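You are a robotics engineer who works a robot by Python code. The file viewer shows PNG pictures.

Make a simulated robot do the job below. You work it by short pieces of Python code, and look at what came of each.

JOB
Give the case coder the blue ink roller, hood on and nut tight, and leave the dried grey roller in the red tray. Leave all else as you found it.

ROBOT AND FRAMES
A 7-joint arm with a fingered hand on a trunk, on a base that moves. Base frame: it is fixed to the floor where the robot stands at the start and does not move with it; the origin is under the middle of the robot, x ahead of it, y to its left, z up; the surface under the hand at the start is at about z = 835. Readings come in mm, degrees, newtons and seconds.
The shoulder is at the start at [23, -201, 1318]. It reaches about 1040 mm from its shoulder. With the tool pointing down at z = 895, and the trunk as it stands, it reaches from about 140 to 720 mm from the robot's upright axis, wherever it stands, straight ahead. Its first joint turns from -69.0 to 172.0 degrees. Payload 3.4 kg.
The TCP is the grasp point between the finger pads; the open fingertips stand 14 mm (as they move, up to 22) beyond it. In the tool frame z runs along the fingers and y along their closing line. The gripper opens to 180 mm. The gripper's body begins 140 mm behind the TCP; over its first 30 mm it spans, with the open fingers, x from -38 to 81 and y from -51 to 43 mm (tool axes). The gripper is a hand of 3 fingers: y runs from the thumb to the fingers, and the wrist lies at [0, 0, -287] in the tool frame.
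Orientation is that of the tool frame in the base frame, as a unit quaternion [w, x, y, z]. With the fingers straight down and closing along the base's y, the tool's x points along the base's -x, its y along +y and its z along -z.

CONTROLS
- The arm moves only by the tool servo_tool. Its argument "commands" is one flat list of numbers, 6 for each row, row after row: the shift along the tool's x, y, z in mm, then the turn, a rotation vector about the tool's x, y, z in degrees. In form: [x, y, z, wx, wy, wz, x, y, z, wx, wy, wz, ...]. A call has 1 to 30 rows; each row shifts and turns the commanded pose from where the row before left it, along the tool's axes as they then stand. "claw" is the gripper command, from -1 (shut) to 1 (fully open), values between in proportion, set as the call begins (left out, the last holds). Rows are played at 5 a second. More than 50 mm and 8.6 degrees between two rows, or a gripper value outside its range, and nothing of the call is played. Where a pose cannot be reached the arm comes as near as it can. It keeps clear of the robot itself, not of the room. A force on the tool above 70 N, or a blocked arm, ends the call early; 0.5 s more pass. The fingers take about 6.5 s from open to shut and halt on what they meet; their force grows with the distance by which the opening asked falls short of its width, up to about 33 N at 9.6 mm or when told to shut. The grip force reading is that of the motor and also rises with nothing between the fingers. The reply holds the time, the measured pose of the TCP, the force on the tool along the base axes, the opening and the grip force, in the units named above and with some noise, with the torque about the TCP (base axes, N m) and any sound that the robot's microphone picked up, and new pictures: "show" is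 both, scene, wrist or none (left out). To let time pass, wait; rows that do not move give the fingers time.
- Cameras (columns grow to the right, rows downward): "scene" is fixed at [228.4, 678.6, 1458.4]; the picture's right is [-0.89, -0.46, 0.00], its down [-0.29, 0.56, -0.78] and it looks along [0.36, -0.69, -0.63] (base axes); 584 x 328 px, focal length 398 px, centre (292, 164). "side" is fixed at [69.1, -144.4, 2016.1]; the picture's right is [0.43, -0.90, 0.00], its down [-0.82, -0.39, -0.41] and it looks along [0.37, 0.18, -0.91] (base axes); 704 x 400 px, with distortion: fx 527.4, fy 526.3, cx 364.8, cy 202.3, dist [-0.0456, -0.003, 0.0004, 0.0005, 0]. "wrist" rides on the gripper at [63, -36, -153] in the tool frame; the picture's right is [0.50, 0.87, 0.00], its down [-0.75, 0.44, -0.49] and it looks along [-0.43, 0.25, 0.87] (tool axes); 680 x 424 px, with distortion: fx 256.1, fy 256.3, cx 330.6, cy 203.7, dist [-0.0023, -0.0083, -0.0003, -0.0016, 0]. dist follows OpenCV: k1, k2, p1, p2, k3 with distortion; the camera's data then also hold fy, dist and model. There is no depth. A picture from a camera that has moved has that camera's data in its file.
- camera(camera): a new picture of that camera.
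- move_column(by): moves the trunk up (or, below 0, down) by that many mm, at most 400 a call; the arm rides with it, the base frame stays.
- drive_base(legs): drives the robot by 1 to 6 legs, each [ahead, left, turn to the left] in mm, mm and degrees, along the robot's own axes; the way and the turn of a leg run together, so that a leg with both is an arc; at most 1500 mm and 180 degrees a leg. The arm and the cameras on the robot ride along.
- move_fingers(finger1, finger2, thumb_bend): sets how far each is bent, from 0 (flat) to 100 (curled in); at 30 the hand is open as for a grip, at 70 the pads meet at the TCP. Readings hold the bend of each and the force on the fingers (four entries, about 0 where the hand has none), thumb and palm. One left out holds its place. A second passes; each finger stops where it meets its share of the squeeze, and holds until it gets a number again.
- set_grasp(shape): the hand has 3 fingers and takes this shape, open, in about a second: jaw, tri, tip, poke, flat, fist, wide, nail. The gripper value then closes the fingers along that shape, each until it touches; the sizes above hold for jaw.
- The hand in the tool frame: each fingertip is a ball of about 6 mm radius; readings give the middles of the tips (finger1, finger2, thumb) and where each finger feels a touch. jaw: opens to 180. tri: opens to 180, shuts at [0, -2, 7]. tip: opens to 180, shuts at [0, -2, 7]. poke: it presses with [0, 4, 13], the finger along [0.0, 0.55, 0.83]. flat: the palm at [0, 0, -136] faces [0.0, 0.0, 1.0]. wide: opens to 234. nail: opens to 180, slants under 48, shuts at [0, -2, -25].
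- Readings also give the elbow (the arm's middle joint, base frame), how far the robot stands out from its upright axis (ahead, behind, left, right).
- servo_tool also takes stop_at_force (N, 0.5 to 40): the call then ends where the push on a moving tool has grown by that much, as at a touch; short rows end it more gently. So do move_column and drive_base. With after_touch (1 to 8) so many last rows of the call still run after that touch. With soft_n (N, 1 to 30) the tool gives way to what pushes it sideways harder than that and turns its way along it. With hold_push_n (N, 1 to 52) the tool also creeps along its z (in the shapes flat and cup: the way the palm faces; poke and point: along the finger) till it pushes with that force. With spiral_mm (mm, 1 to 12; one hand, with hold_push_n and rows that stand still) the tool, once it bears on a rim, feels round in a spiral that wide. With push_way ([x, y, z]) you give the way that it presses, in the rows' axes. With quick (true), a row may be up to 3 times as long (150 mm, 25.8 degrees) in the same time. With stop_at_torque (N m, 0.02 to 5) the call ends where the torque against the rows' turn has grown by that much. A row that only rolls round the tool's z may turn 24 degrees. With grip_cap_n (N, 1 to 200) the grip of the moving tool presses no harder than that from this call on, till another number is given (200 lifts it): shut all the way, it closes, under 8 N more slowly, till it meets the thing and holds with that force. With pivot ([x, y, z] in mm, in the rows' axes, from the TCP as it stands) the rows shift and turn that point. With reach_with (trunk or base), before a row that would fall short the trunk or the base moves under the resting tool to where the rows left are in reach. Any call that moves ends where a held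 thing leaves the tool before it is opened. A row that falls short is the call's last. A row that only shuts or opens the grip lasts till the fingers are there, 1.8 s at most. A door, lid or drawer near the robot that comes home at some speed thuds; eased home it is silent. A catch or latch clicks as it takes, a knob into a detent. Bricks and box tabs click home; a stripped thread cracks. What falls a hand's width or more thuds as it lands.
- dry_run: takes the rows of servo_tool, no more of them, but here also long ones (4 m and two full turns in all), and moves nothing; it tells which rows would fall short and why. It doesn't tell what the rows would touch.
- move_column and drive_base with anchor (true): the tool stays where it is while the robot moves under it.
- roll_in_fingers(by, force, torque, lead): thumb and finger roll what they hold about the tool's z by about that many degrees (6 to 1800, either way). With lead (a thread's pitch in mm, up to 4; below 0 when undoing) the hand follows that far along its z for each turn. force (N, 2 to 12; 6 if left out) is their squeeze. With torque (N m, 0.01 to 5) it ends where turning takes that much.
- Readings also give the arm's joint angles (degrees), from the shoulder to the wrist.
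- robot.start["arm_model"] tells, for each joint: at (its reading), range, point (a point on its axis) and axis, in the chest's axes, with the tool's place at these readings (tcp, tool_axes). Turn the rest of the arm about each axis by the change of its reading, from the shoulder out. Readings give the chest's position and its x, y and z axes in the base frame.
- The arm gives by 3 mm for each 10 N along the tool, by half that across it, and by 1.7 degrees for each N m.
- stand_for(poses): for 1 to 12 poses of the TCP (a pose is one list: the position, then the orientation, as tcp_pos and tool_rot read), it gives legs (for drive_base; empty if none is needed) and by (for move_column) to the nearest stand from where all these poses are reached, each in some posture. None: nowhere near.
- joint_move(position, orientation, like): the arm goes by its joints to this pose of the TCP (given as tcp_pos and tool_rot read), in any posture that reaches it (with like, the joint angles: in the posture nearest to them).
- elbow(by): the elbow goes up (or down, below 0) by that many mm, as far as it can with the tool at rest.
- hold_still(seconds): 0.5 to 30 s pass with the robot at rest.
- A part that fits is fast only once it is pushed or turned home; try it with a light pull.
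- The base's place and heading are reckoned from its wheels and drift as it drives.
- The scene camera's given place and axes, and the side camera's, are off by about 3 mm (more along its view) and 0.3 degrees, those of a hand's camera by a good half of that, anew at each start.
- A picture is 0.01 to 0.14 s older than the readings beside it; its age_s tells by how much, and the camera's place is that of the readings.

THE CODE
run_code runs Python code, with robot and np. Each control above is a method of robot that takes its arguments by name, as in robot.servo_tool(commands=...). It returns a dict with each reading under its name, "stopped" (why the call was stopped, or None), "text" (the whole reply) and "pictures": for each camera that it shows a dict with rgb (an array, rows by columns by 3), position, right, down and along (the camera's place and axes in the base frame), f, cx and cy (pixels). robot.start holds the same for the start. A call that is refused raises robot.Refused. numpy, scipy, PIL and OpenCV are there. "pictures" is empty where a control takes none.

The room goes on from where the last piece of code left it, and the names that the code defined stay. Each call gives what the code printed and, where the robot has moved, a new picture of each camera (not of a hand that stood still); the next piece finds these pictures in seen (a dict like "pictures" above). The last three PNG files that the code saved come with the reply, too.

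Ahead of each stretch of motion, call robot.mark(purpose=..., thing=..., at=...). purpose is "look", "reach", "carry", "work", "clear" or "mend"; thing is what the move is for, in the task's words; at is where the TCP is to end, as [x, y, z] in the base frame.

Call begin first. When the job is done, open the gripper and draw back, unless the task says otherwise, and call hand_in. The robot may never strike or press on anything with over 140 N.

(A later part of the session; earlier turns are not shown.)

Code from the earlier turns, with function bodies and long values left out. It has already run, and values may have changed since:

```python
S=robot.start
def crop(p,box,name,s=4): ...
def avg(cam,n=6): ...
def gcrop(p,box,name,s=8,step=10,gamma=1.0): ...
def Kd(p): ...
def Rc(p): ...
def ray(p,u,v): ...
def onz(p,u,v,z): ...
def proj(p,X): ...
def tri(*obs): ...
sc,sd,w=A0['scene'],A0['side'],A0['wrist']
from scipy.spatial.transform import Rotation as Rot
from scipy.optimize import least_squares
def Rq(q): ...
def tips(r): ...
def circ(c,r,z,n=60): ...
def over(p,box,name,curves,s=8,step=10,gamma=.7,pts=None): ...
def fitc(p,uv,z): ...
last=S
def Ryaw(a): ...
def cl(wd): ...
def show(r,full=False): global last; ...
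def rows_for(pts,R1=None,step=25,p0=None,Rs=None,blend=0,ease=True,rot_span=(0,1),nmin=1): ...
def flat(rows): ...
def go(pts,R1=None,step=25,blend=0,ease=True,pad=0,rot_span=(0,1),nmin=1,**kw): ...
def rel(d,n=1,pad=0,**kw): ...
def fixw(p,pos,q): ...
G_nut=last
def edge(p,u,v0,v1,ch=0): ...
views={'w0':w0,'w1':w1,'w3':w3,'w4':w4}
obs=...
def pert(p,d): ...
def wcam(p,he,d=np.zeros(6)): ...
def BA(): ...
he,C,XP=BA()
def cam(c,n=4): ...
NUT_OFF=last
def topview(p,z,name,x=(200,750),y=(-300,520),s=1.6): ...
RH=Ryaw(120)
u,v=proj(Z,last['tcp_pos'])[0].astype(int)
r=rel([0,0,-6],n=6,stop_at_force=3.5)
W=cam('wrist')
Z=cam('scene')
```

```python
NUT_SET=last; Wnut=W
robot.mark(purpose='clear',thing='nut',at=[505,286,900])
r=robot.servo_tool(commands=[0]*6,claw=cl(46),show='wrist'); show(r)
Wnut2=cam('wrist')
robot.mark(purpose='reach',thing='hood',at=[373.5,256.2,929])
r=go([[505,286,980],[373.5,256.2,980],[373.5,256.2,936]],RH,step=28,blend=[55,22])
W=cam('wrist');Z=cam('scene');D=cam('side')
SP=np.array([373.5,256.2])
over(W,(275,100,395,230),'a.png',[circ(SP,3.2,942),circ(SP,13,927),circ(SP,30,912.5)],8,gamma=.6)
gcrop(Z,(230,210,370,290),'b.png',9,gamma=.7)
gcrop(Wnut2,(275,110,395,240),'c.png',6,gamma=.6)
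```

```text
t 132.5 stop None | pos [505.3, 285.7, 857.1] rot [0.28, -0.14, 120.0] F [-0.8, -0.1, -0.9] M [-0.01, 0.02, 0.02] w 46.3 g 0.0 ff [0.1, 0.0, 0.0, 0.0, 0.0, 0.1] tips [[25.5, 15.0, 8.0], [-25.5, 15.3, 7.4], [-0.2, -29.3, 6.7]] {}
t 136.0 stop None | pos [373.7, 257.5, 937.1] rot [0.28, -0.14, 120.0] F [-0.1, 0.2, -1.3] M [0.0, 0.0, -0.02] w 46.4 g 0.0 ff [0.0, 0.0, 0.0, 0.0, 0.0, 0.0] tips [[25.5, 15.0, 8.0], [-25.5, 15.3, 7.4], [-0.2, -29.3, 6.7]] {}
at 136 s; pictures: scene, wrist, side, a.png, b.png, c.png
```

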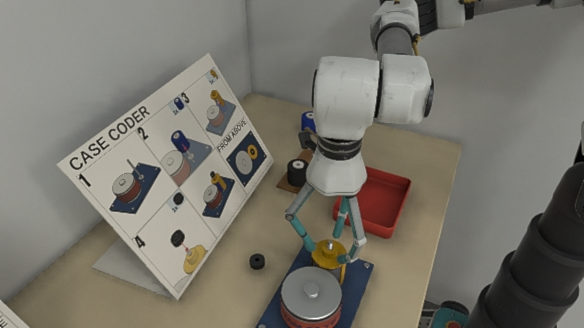

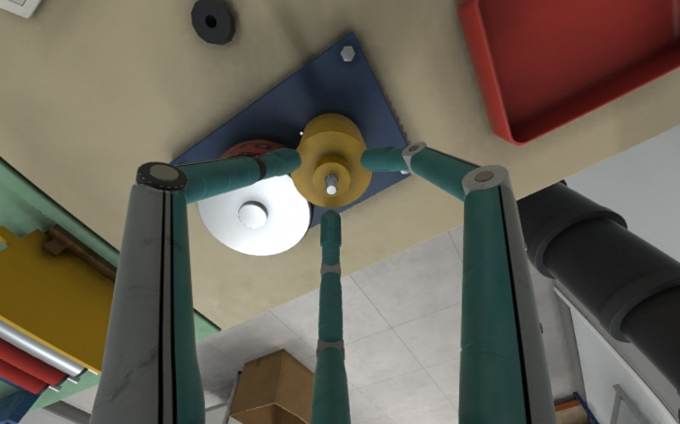

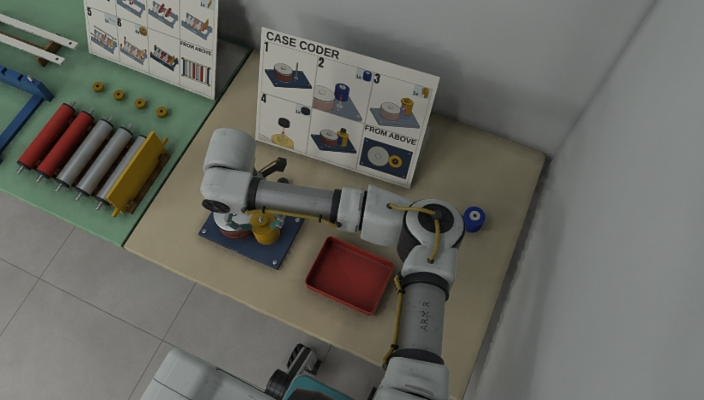

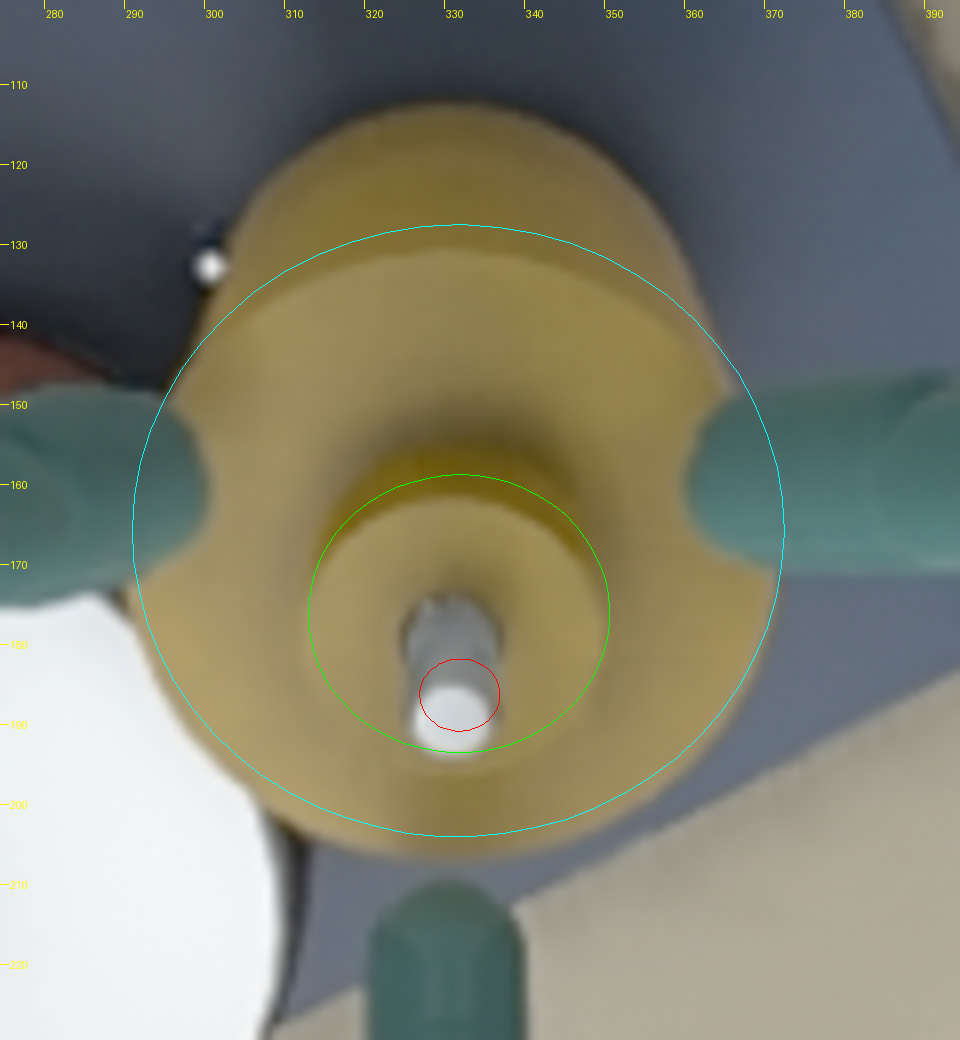

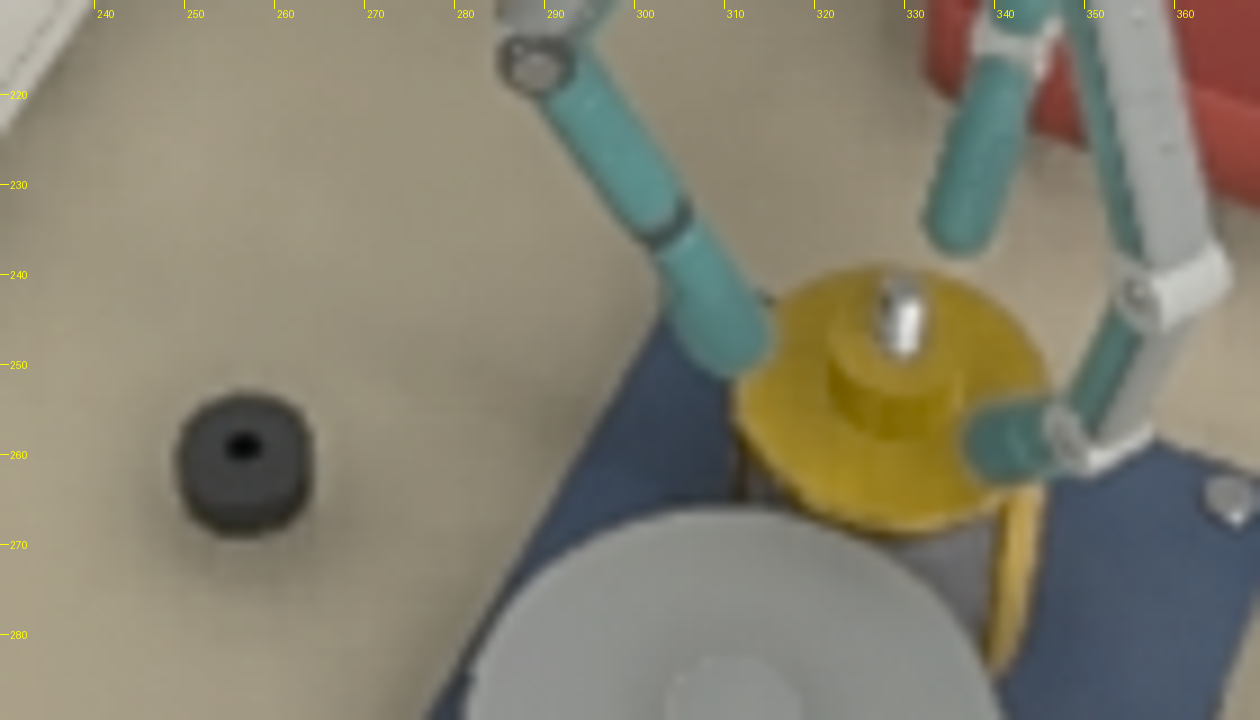

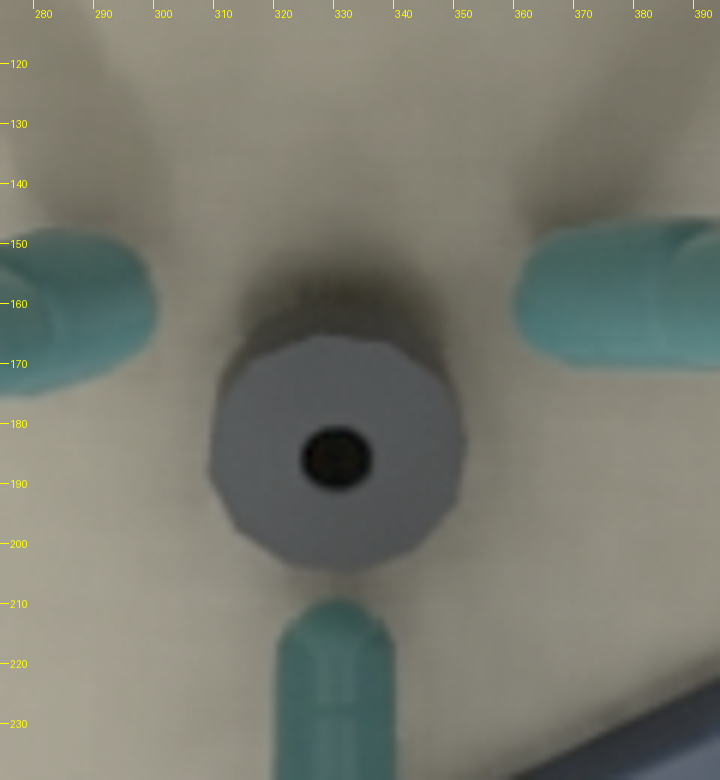

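```python
w5=fixw(W,last['tcp_pos'],last['tool_rot'])
over(W,(170,0,430,250),'a.png',[],5,gamma=.6,pts=np.array([XP[k] for k in XP if k!='blue']))
print(seen['wrist']['position'],W['position'],last['joint angles'],last['chest position'])
AM=S['arm_model']
def fk(r):
    q=np.array(r['joint angles']) if isinstance(r,dict) else np.array(r)
    p=np.array(AM['tcp']); R=np.array(AM['tool_axes']).T
    for i in range(6,-1,-1):
        a=np.array(AM['axis'][i]);a/=np.linalg.norm(a); Q=Rot.from_rotvec(a*(q[i]-AM['at'][i]),degrees=True).as_matrix(); o=np.array(AM['point'][i])
        p=o+Q@(p-o);R=Q@R
    rr=r if isinstance(r,dict) else last
    Cx=np.array(rr['chest axes']).T
    return np.array(rr['chest position'])+Cx@p,Cx@R
for r_ in (S,G_nut,NUT_OFF,NUT_SET,last): print(fk(r_)[0],r_['tcp_pos'])
```

```text
[ 435.4  220.  1088.5] [ 436.12  220.8  1089.38] [74.4, -8.6, -91.7, 98.9, 74.3, -93.1, -102.6] [6.9, -0.4, 1318.5]
[328.64 296.45 949.53] [333.5, 297.6, 947.7]
[369.83 257.76 943.82] [371.7, 256.1, 942.9]
[370.59 257.23 953.27] [373.2, 255.5, 952.5]
[502.57 284.9  859.27] [504.0, 286.5, 858.2]
[371.66 256.73 937.68] [373.7, 257.5, 937.1]
at 136 s; pictures: a.png
```

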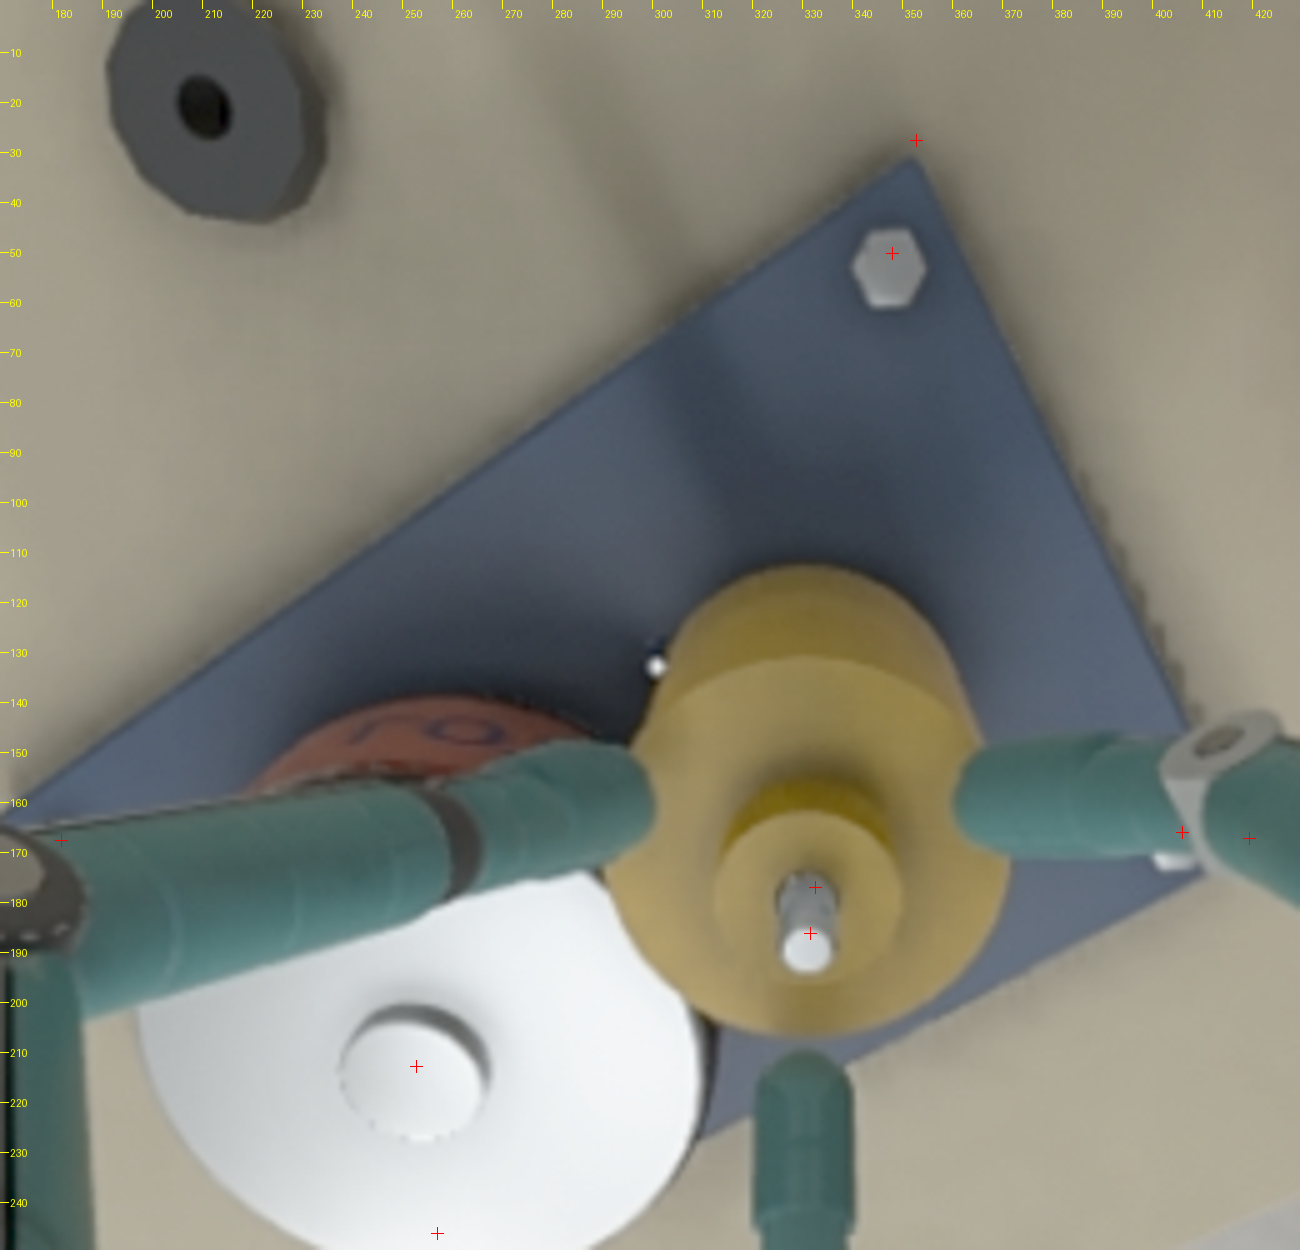

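```python
views['w5']=w5
obs['sp'].append(('w5',330.9,189.6)); obs['bfr'].append(('w5',347.4,53.3)); obs['cfr'].append(('w5',352,30.3)); obs['hub'].append(('w5',251.8,215.8))
obs['pin2']=[('w5',300.8,132.8),('w4',323.5,111.7)]
obs['nut']=[('w5',210.4,21),('sc',256.5,259.1)]
import inspect
def BA(sig=.8):
    vn=list(views); pn=list(obs); allv=dict(views,sc=sc,sd=sd)
    X0=np.array([tri(*[(allv[v],a,b) for v,a,b in obs[k]])[0] for k in pn])
    n=18+6*len(vn)
    def cams(x):
        c={v:wcam(views[v],x[:6],x[18+6*i:24+6*i]) for i,v in enumerate(vn)}; c['sc']=pert(sc,x[6:12]); c['sd']=pert(sd,x[12:18]); return c
    def f(x):
        c=cams(x); X=x[n:].reshape(-1,3); Xd=dict(zip(pn,X))
        res=[x[:6]/[1.7,1.7,2,.17,.17,.17],x[6:12]/[3.5,3.5,3.5,.3,.3,.3],x[12:18]/[3.5,3.5,4,.3,.3,.3],x[18:n]/np.tile([sig,sig,sig,.08,.08,.08],len(vn))]
        for g in (['bnr','bfr','bnl','bfl'],['cnr','cfr','cnl','cfl']):
            zz=np.array([Xd[k][2] for k in g]); res.append((zz-zz.mean())/.3)
        for i,k in enumerate(pn):
            for v,a,b in obs[k]: res.append((proj(c[v],X[i])[0]-[a,b])/(.7 if k[0]=='c' else .25))
        return np.concatenate(res)
    s=least_squares(f,np.r_[np.zeros(n),X0.ravel()],loss='soft_l1')
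    print('he',s.x[:6],'sc',s.x[6:12],'sd',s.x[12:18],'rms',np.sqrt(np.mean(s.fun**2)),np.abs(s.fun).max())
    for i,v in enumerate(vn): print(v,s.x[18+6*i:24+6*i],views[v]['tcp']+s.x[18+6*i:21+6*i])
    X=dict(zip(pn,s.x[n:].reshape(-1,3)))
    for k in X: print(k,X[k])
    return s.x[:6],cams(s.x),X
he,C,XP=BA(); SC,SD=C['sc'],C['sd']; SP=XP['sp'][:2]
over(C['w5'],(275,100,395,230),'a.png',[circ(SP,3.2,XP['sp'][2]),circ(SP,13,927),circ(SP,30,912),circ(SP,4.5,927),circ(SP,29,845),circ(SP,13,912)],8,gamma=.6)
q=dict(SC);q['rgb']=Z['rgb']
over(q,(290,210,370,290),'b.png',[circ(SP,3.2,XP['sp'][2]),circ(SP,13,927),circ(SP,30,912),circ(SP,4.5,927),circ(SP,29,845),circ(SP,13,912)],12,gamma=.6)
```

```text
he [-0.45  0.64 -0.07 -0.09 -0.01 -0.  ] sc [ 1.24 -4.51 -0.68 -0.06  0.05 -0.07] sd [-1.39 -1.54  0.69 -0.08  0.01 -0.  ] rms 0.4765474394872797 2.2399906217276566
w0 [-0.97 -0.39  0.56 -0.01  0.01 -0.01] [332.38 297.31 948.36]
w1 [ 0.78  0.58 -0.13 -0.   -0.    0.02] [374.88 254.53 949.97]
w3 [ 0.2   0.39  0.71  0.01 -0.01 -0.03] [371.9  256.49 943.61]
w4 [-1.04  0.3  -0.3   0.    0.04 -0.  ] [372.26 256.9  947.3 ]
w5 [ 0.66 -0.7  -0.83 -0.04 -0.02  0.01] [374.36 256.8  936.27]
sp [373.37 256.58 943.08]
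bnr [317.01 203.59 851.62]
bfr [432.47 206.93 851.72]
bnl [311.22 394.24 851.7 ]
bfl [426.76 397.02 851.66]
hub [370.83 332.91 910.27]
cnl [299.89 405.42 846.13]
cnr [305.94 191.84 846.11]
cfl [438.16 408.7  846.19]
cfr [444.21 195.97 846.13]
pin [346.12 270.91 858.72]
blue [ 609.25 -171.35  886.83]
pin2 [399.27 272.41 859.  ]
nut [503.03 286.62 852.69]
at 136 s; pictures: a.png, b.png
```

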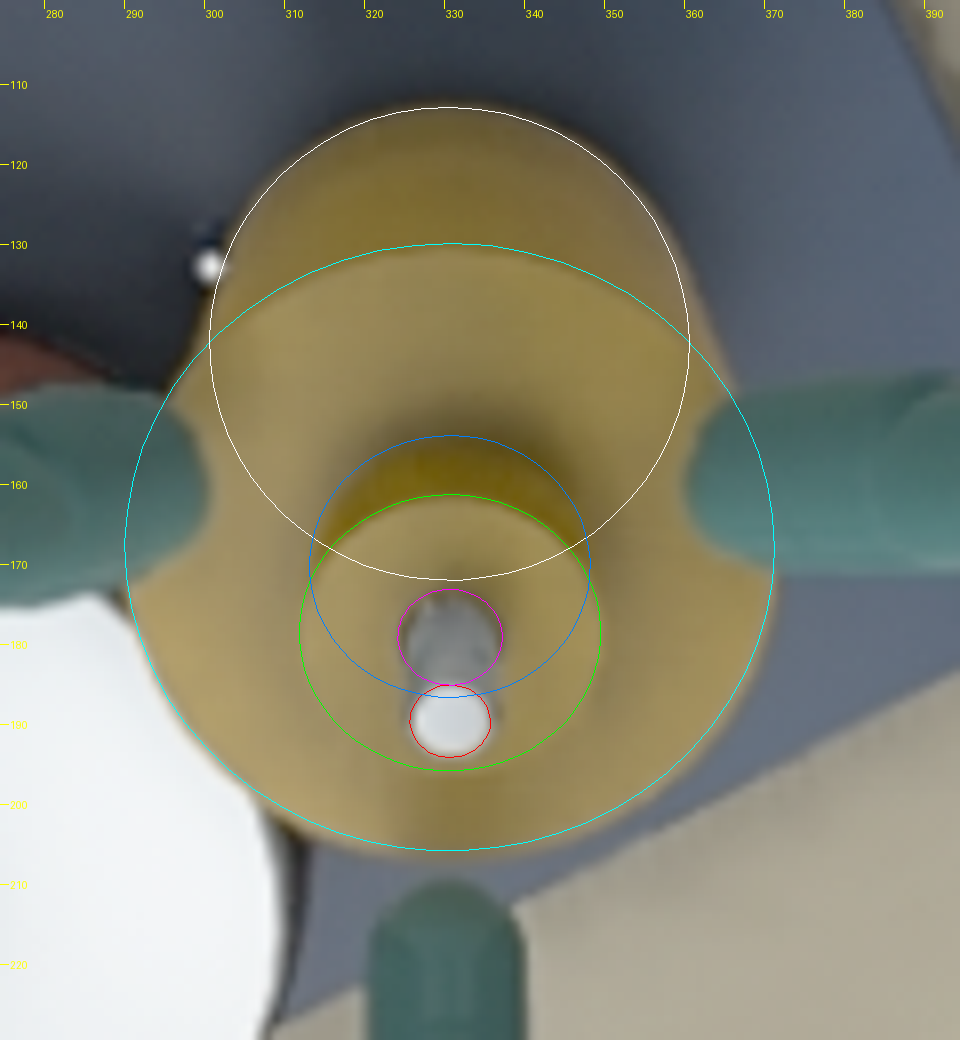

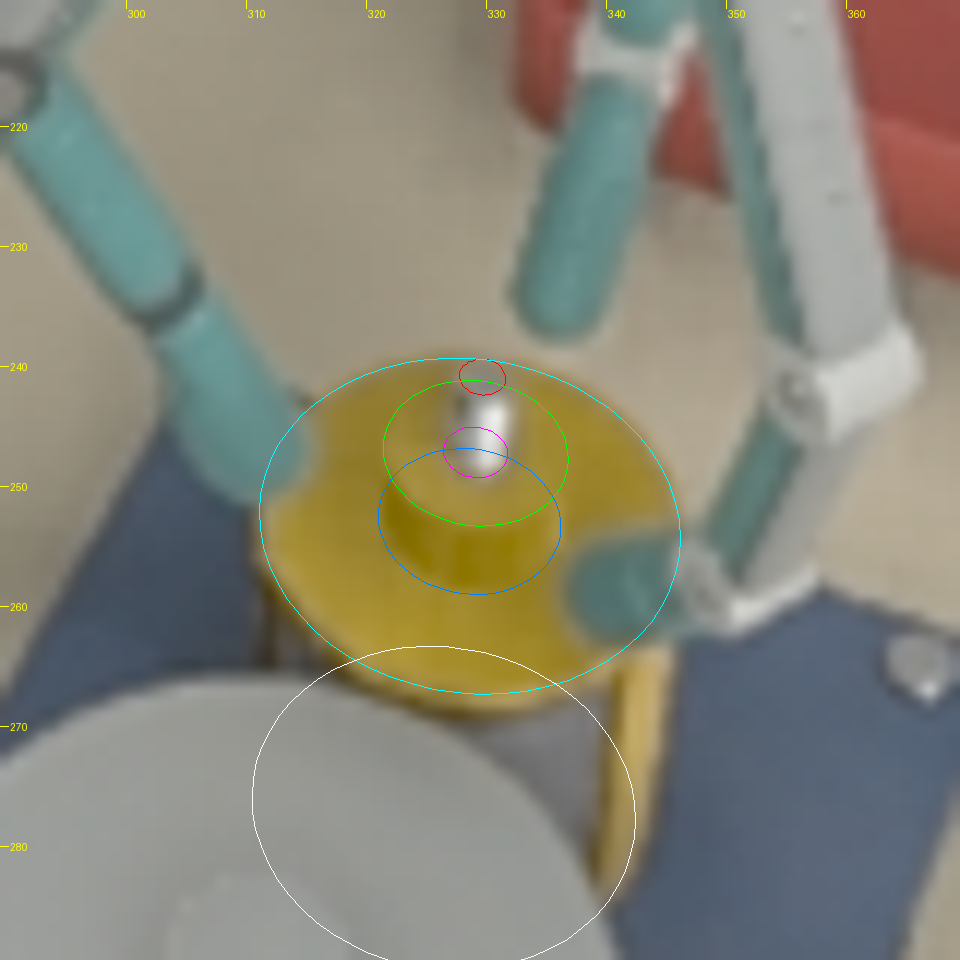

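```python
r=rel([-1,-0.2,-8],n=3,pad=2,claw=cl(34),stop_at_force=4)
r=robot.servo_tool(commands=[0]*6*6,claw=-1,grip_cap_n=12); show(r); print(r.get('mean force'))
W=cam('wrist');Z=cam('scene'); Whood0=W; Zhood0=Z; HOOD_G=last
over(W,(275,100,395,230),'a.png',[circ(SP,3.2,943),circ(SP,13,927.5),circ(SP,30,913.5)],8,gamma=.6)
gcrop(Z,(290,210,370,290),'b.png',12,gamma=.7)
```

```text
t 137.5 stop None | pos [372.3, 256.7, 927.8] rot [0.28, -0.14, 120.0] F [-0.1, 0.7, -0.1] M [0.02, -0.01, 0.0] w 33.5 g 0.0 ff [0.0, 0.0, 0.0, 0.1, 0.0, 0.1] tips [[20.1, 11.8, 7.0], [-20.1, 12.3, 7.0], [0.0, -22.5, 6.4]] {}
t 139.6 stop None | pos [372.2, 256.8, 927.7] rot [0.28, -0.14, 120.0] F [0.4, 0.6, 0.0] M [-0.02, 0.01, 0.0] w 20.8 g 8.0 ff [7.1, 7.8, 0.0, 0.0, 9.1, 0.0] tips [[13.9, 8.7, 6.8], [-14.9, 8.6, 7.6], [0.1, -16.7, 6.7]] {'touch': [[12.3, 6.4, 6.5], [-10.8, 5.9, 7.4], [-0.3, -11.6, 7.6]]}
[0.06, 0.0, 0.03]
at 140 s; pictures: scene, wrist, side, a.png, b.png
```

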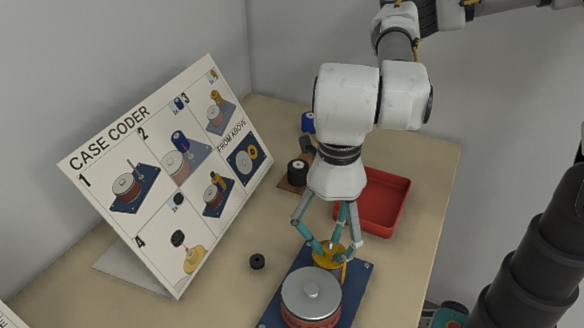

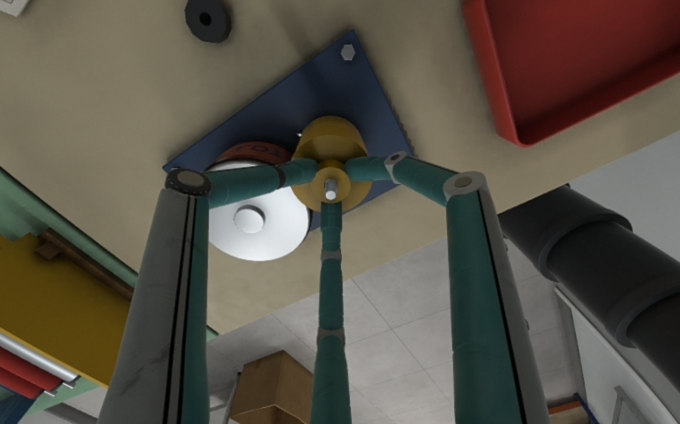

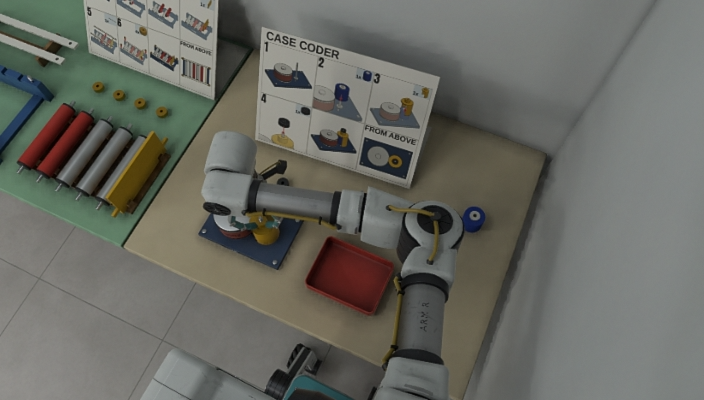

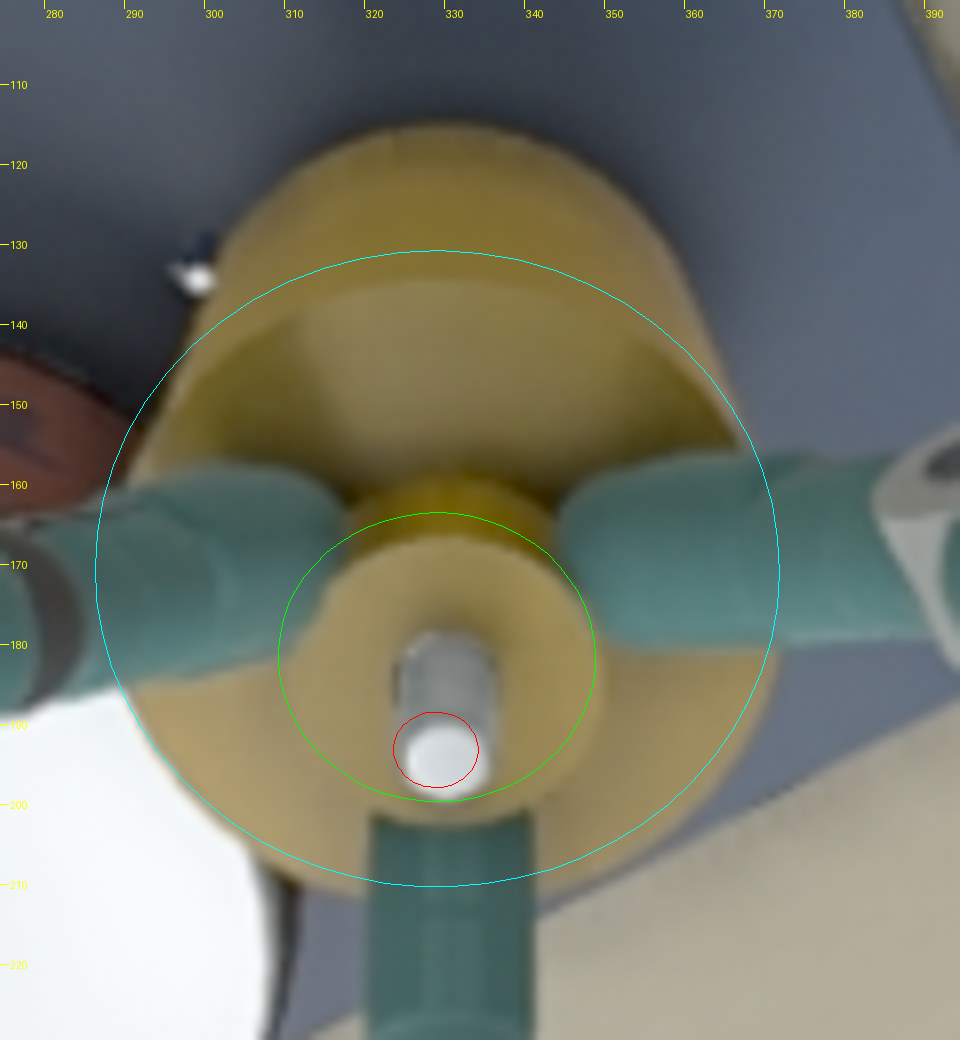

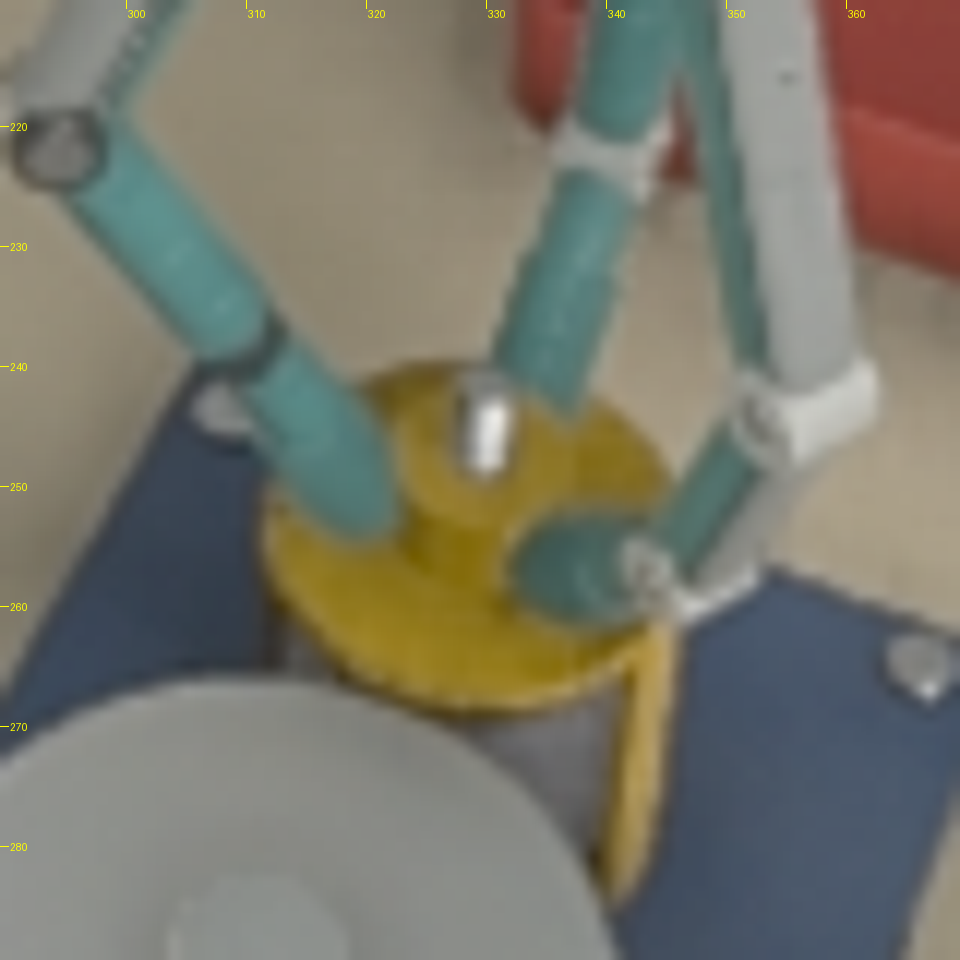

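```python
robot.mark(purpose='carry',thing='hood',at=[500,170,919])
r=rel([0,0,45],n=9,stop_at_force=7)
W=cam('wrist');Z=cam('scene'); Whood1=W
gcrop(W,(275,100,395,230),'a.png',8,gamma=.6)
gcrop(Z,(290,200,370,290),'b.png',12,gamma=.7)
```

```text
t 141.9 stop None | pos [371.7, 254.9, 972.5] rot [-0.42, 0.14, 120.0] F [0.4, 0.0, -0.4] M [0.0, 0.03, -0.01] w 21.0 g 8.7 ff [7.9, 7.6, 0.0, 0.1, 9.4, 0.2] tips [[14.0, 8.2, 6.5], [-14.2, 7.8, 7.3], [0.1, -16.7, 6.7]] {'touch': [[12.5, 6.5, 7.2], [-10.6, 6.2, 7.1], [0.2, -12.2, 7.3]]}
at 142 s; pictures: scene, wrist, side, a.png, b.png
```

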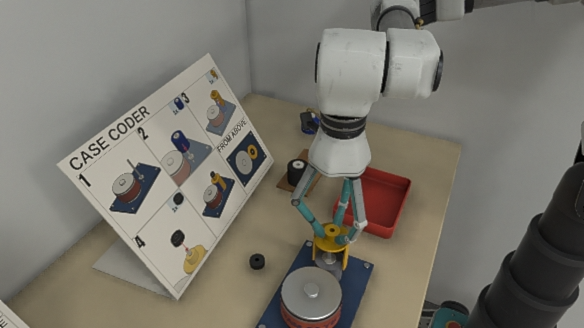

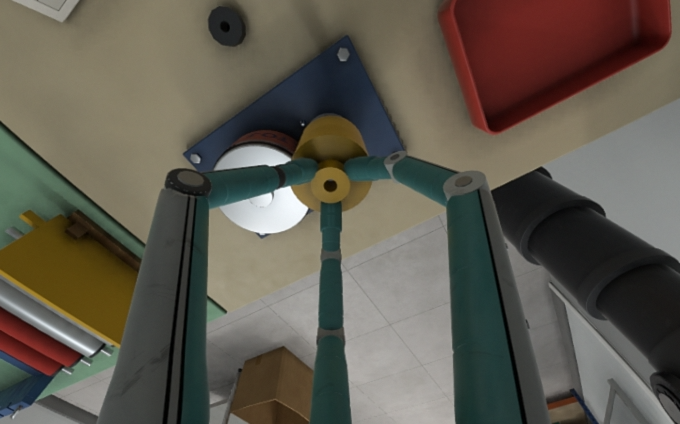

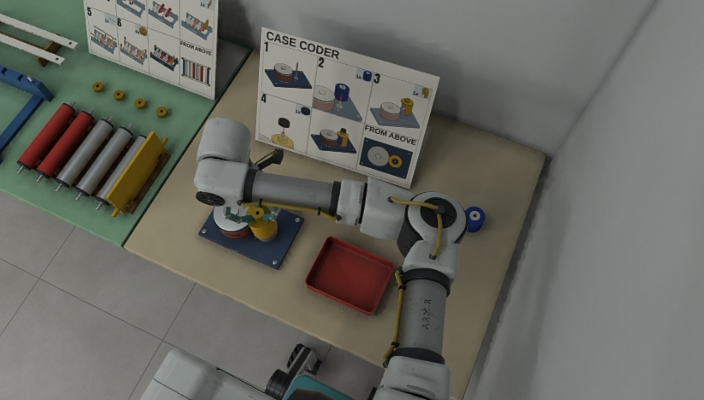

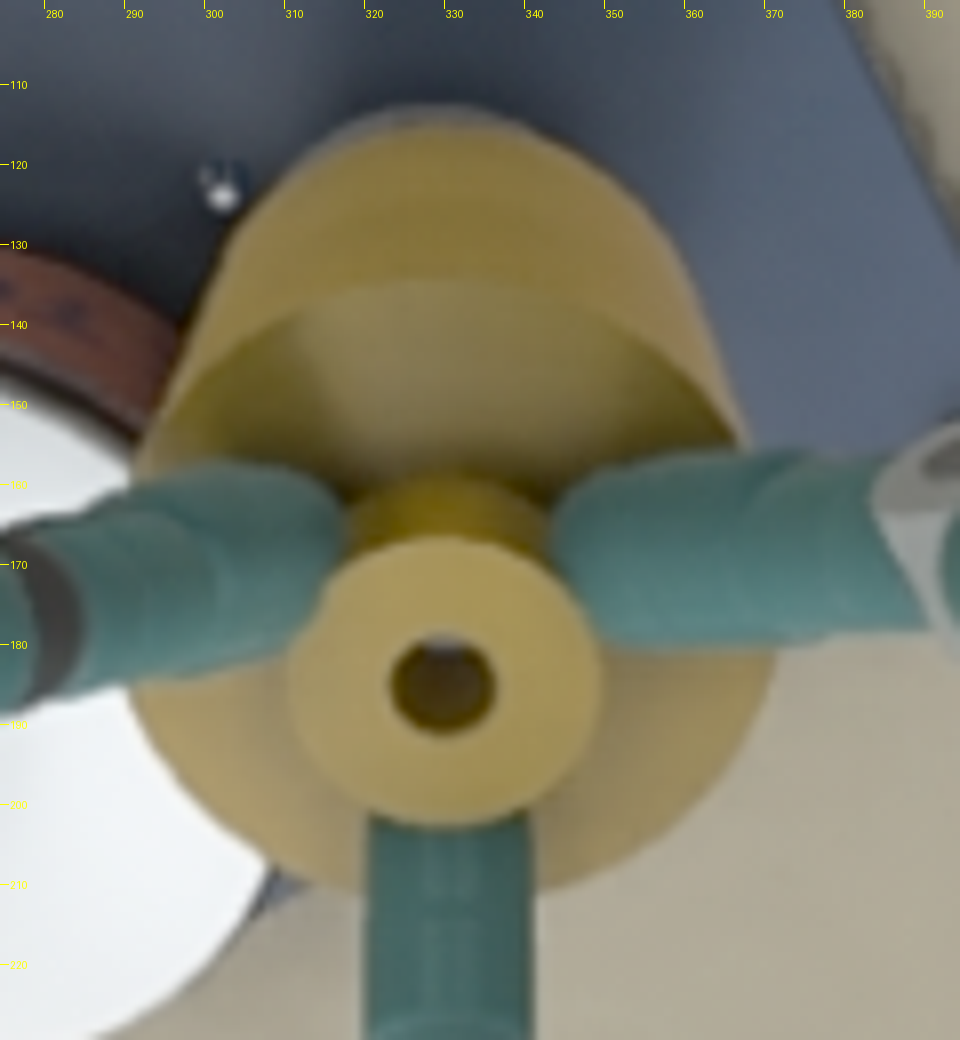

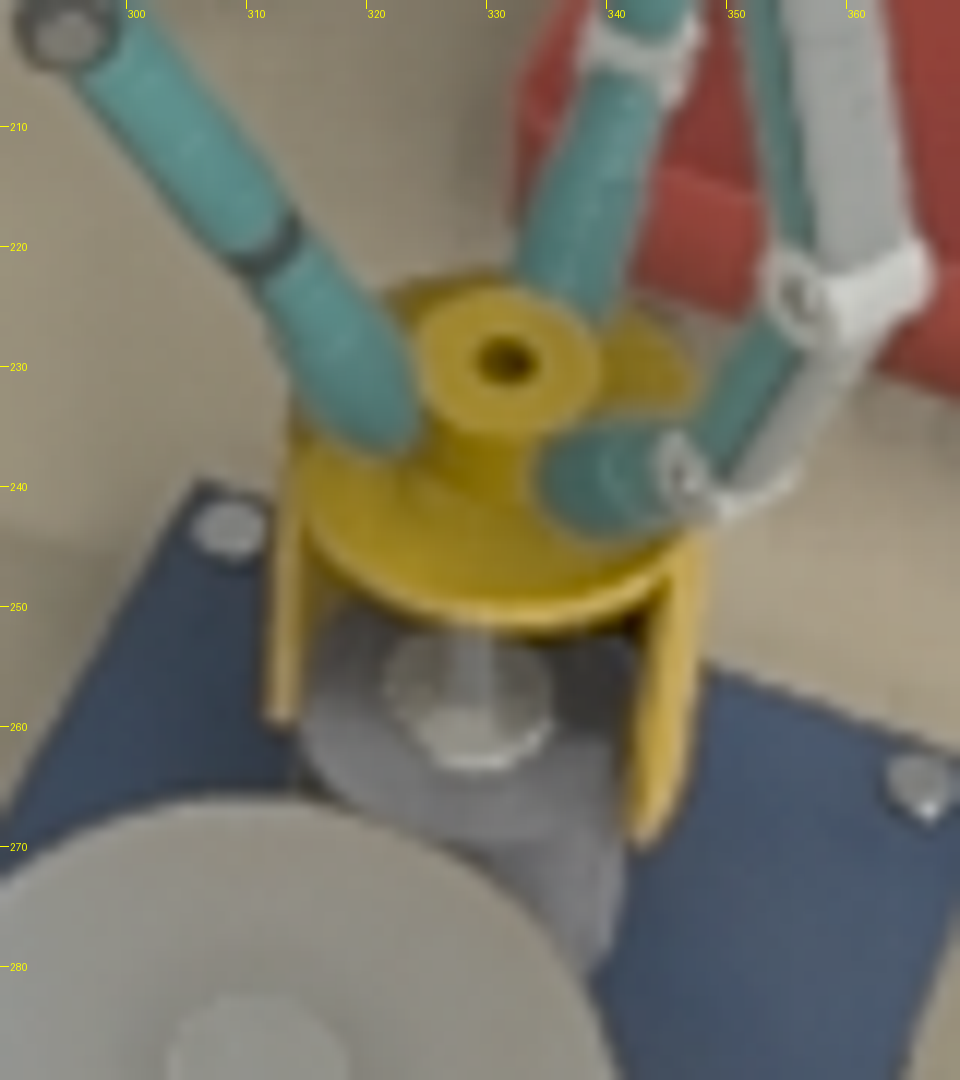

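```python
Zhood1=Z; HOOD_UP=last
r=go([[372.5,255.5,1050],[500,172,1045],[500,172,926]],RH,step=28,blend=[20,55])
r=rel([0,0,-14],n=8,stop_at_force=2.5)
W=cam('wrist');Z=cam('scene'); Whood2=W
gcrop(W,(275,100,395,230),'a.png',7,gamma=.6)
gcrop(Z,(250,170,370,290),'b.png',10,gamma=.7)
```

```text
t 145.9 stop None | pos [499.0, 173.2, 924.6] rot [0.0, -0.14, 120.0] F [0.3, -0.1, -0.4] M [0.02, 0.0, -0.01] w 21.4 g 8.5 ff [7.4, 7.3, 0.0, 0.0, 9.6, 0.1] tips [[14.0, 8.2, 6.5], [-14.2, 7.8, 7.3], [0.1, -16.7, 6.7]] {'touch': [[10.9, 4.7, 6.8], [-11.0, 5.0, 6.9], [0.2, -12.8, 6.7]]}
t 148.1 stop stopped in row 8: the force on the tool changed by as much as was asked; the commanded pose now lies on the row's line, as far along as the tool got | pos [501.0, 172.9, 916.6] rot [0.14, -0.14, 120.0] F [-0.9, 0.3, 0.8] M [0.02, -0.02, 0.02] w 21.5 g 9.9 ff [8.4, 8.9, 0.0, 0.0, 11.3, 0.1] tips [[14.0, 8.2, 6.5], [-14.2, 7.8, 7.3], [0.1, -16.7, 6.7]] {'touch': [[11.1, 4.7, 7.0], [-11.5, 5.2, 6.8], [0.0, -12.7, 7.3]]}
at 148 s; pictures: scene, wrist, side, a.png, b.png
```

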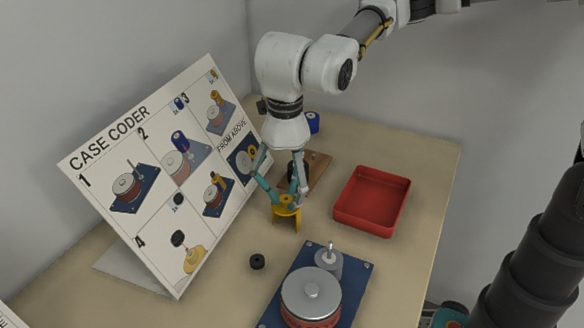

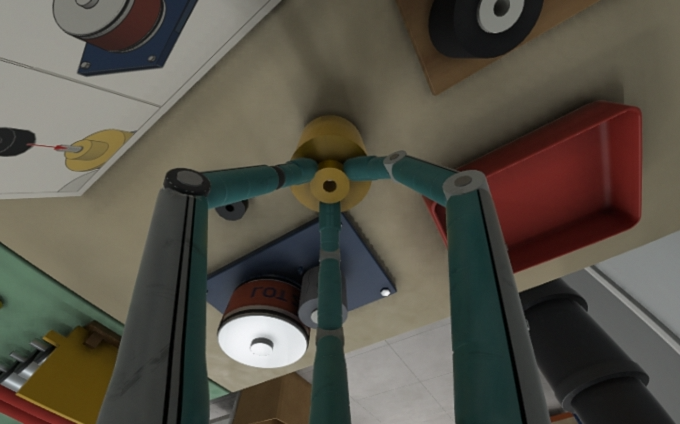

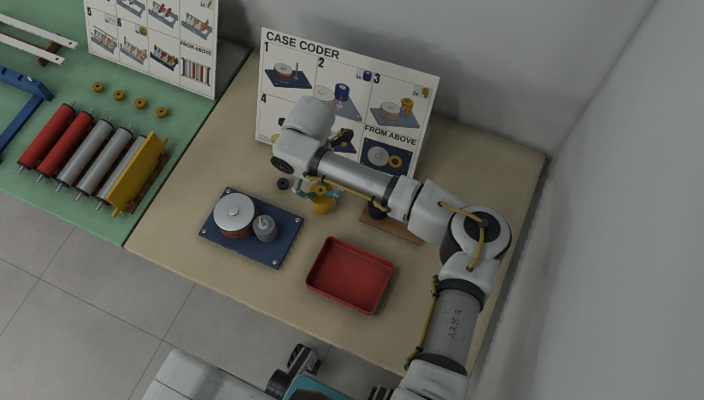

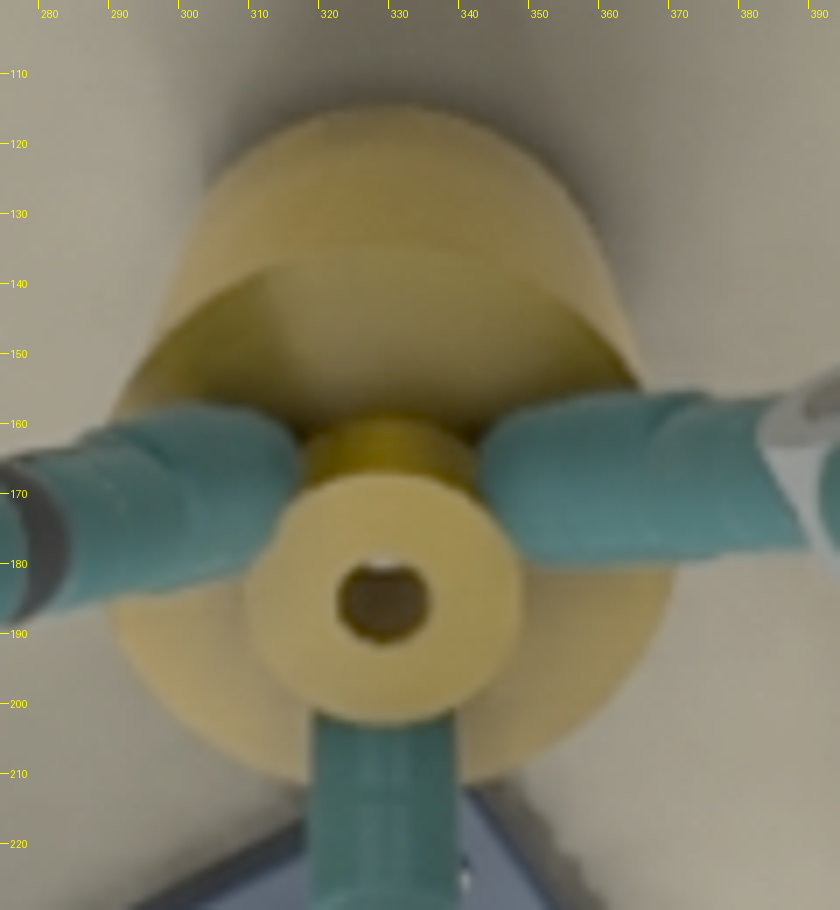

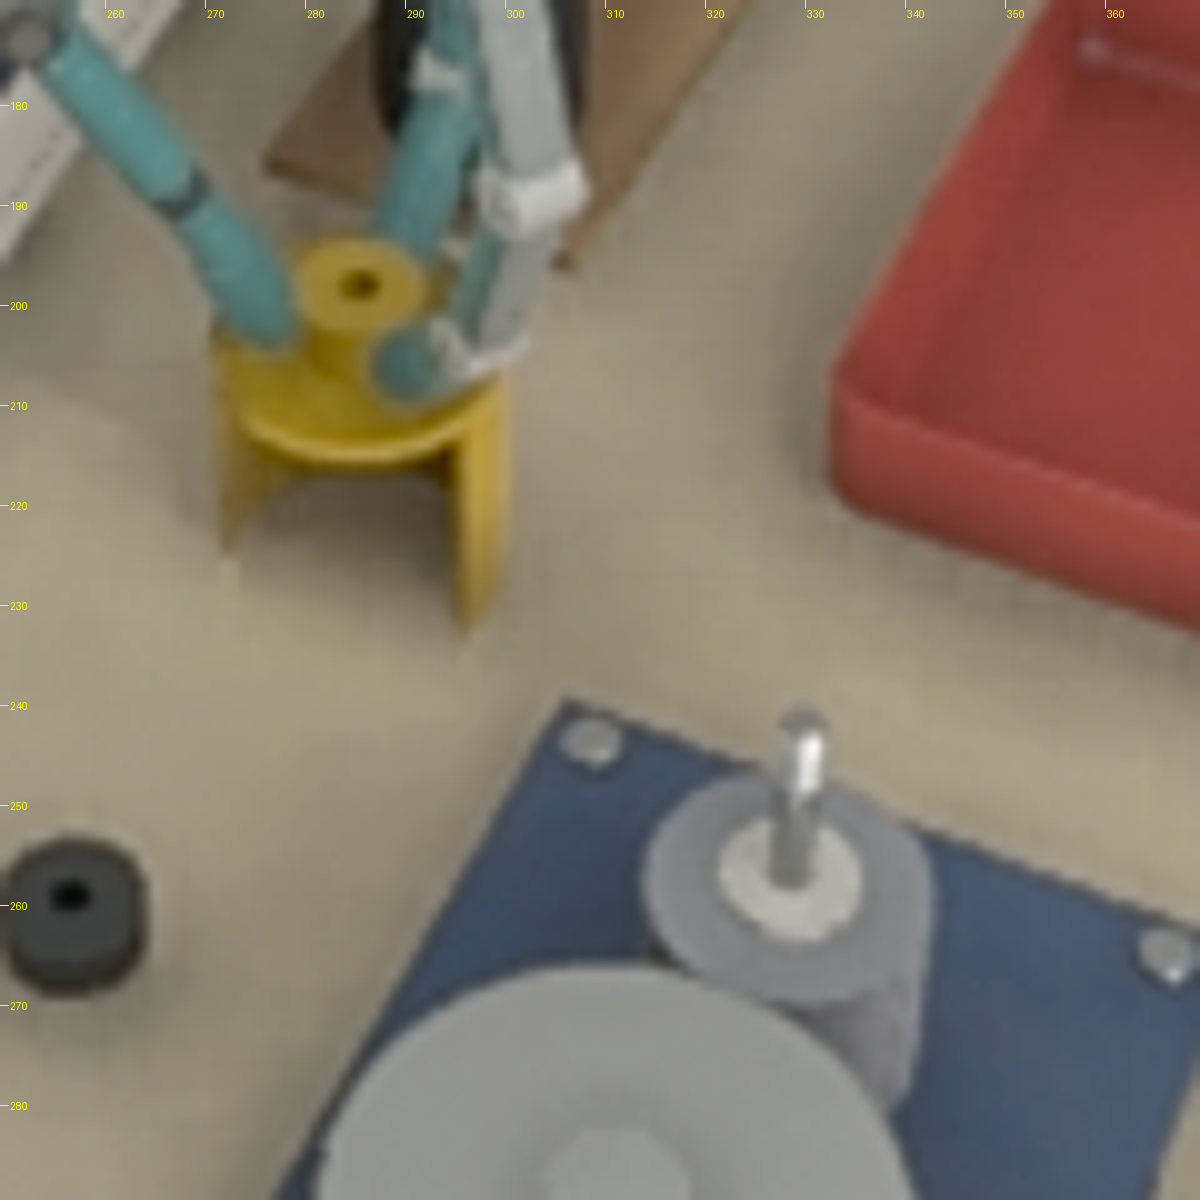

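```python
HOOD_SET=last
print(last['elbow'],last['joint angles'],last['stands out'])
D=cam('side')
def line(a,b,n=30): return np.linspace(a,b,n)
over(D,(420,0,704,400),'a.png',[line([200,y,837],[900,y,837]) for y in (-280,-300,-320,-350)],3,20,gamma=.8)
gcrop(Z,(220,0,584,328),'b.png',4,20,gamma=.8)
over(Z,(290,220,370,300),'c.png',[circ(SP,25,900),circ(SP,12,903),circ(SP,25,856)],12)
print(tri((Z,252,93.5),(D,546,153)), tri((Z,461.5,144),(D,465,399)))
```

```text
[396.1, -180.8, 1228.5] [76.8, 1.7, -92.1, 90.7, 76.1, -87.6, -120.4] [589.0, 284.0, 261.0, 266.0]
(array([ 870.06, -279.48,  836.84]), [5.6, 5.6]) (array([ 224.98, -306.04,  832.05]), [3.3, 3.3])
at 148 s; pictures: a.png, b.png, c.png
```

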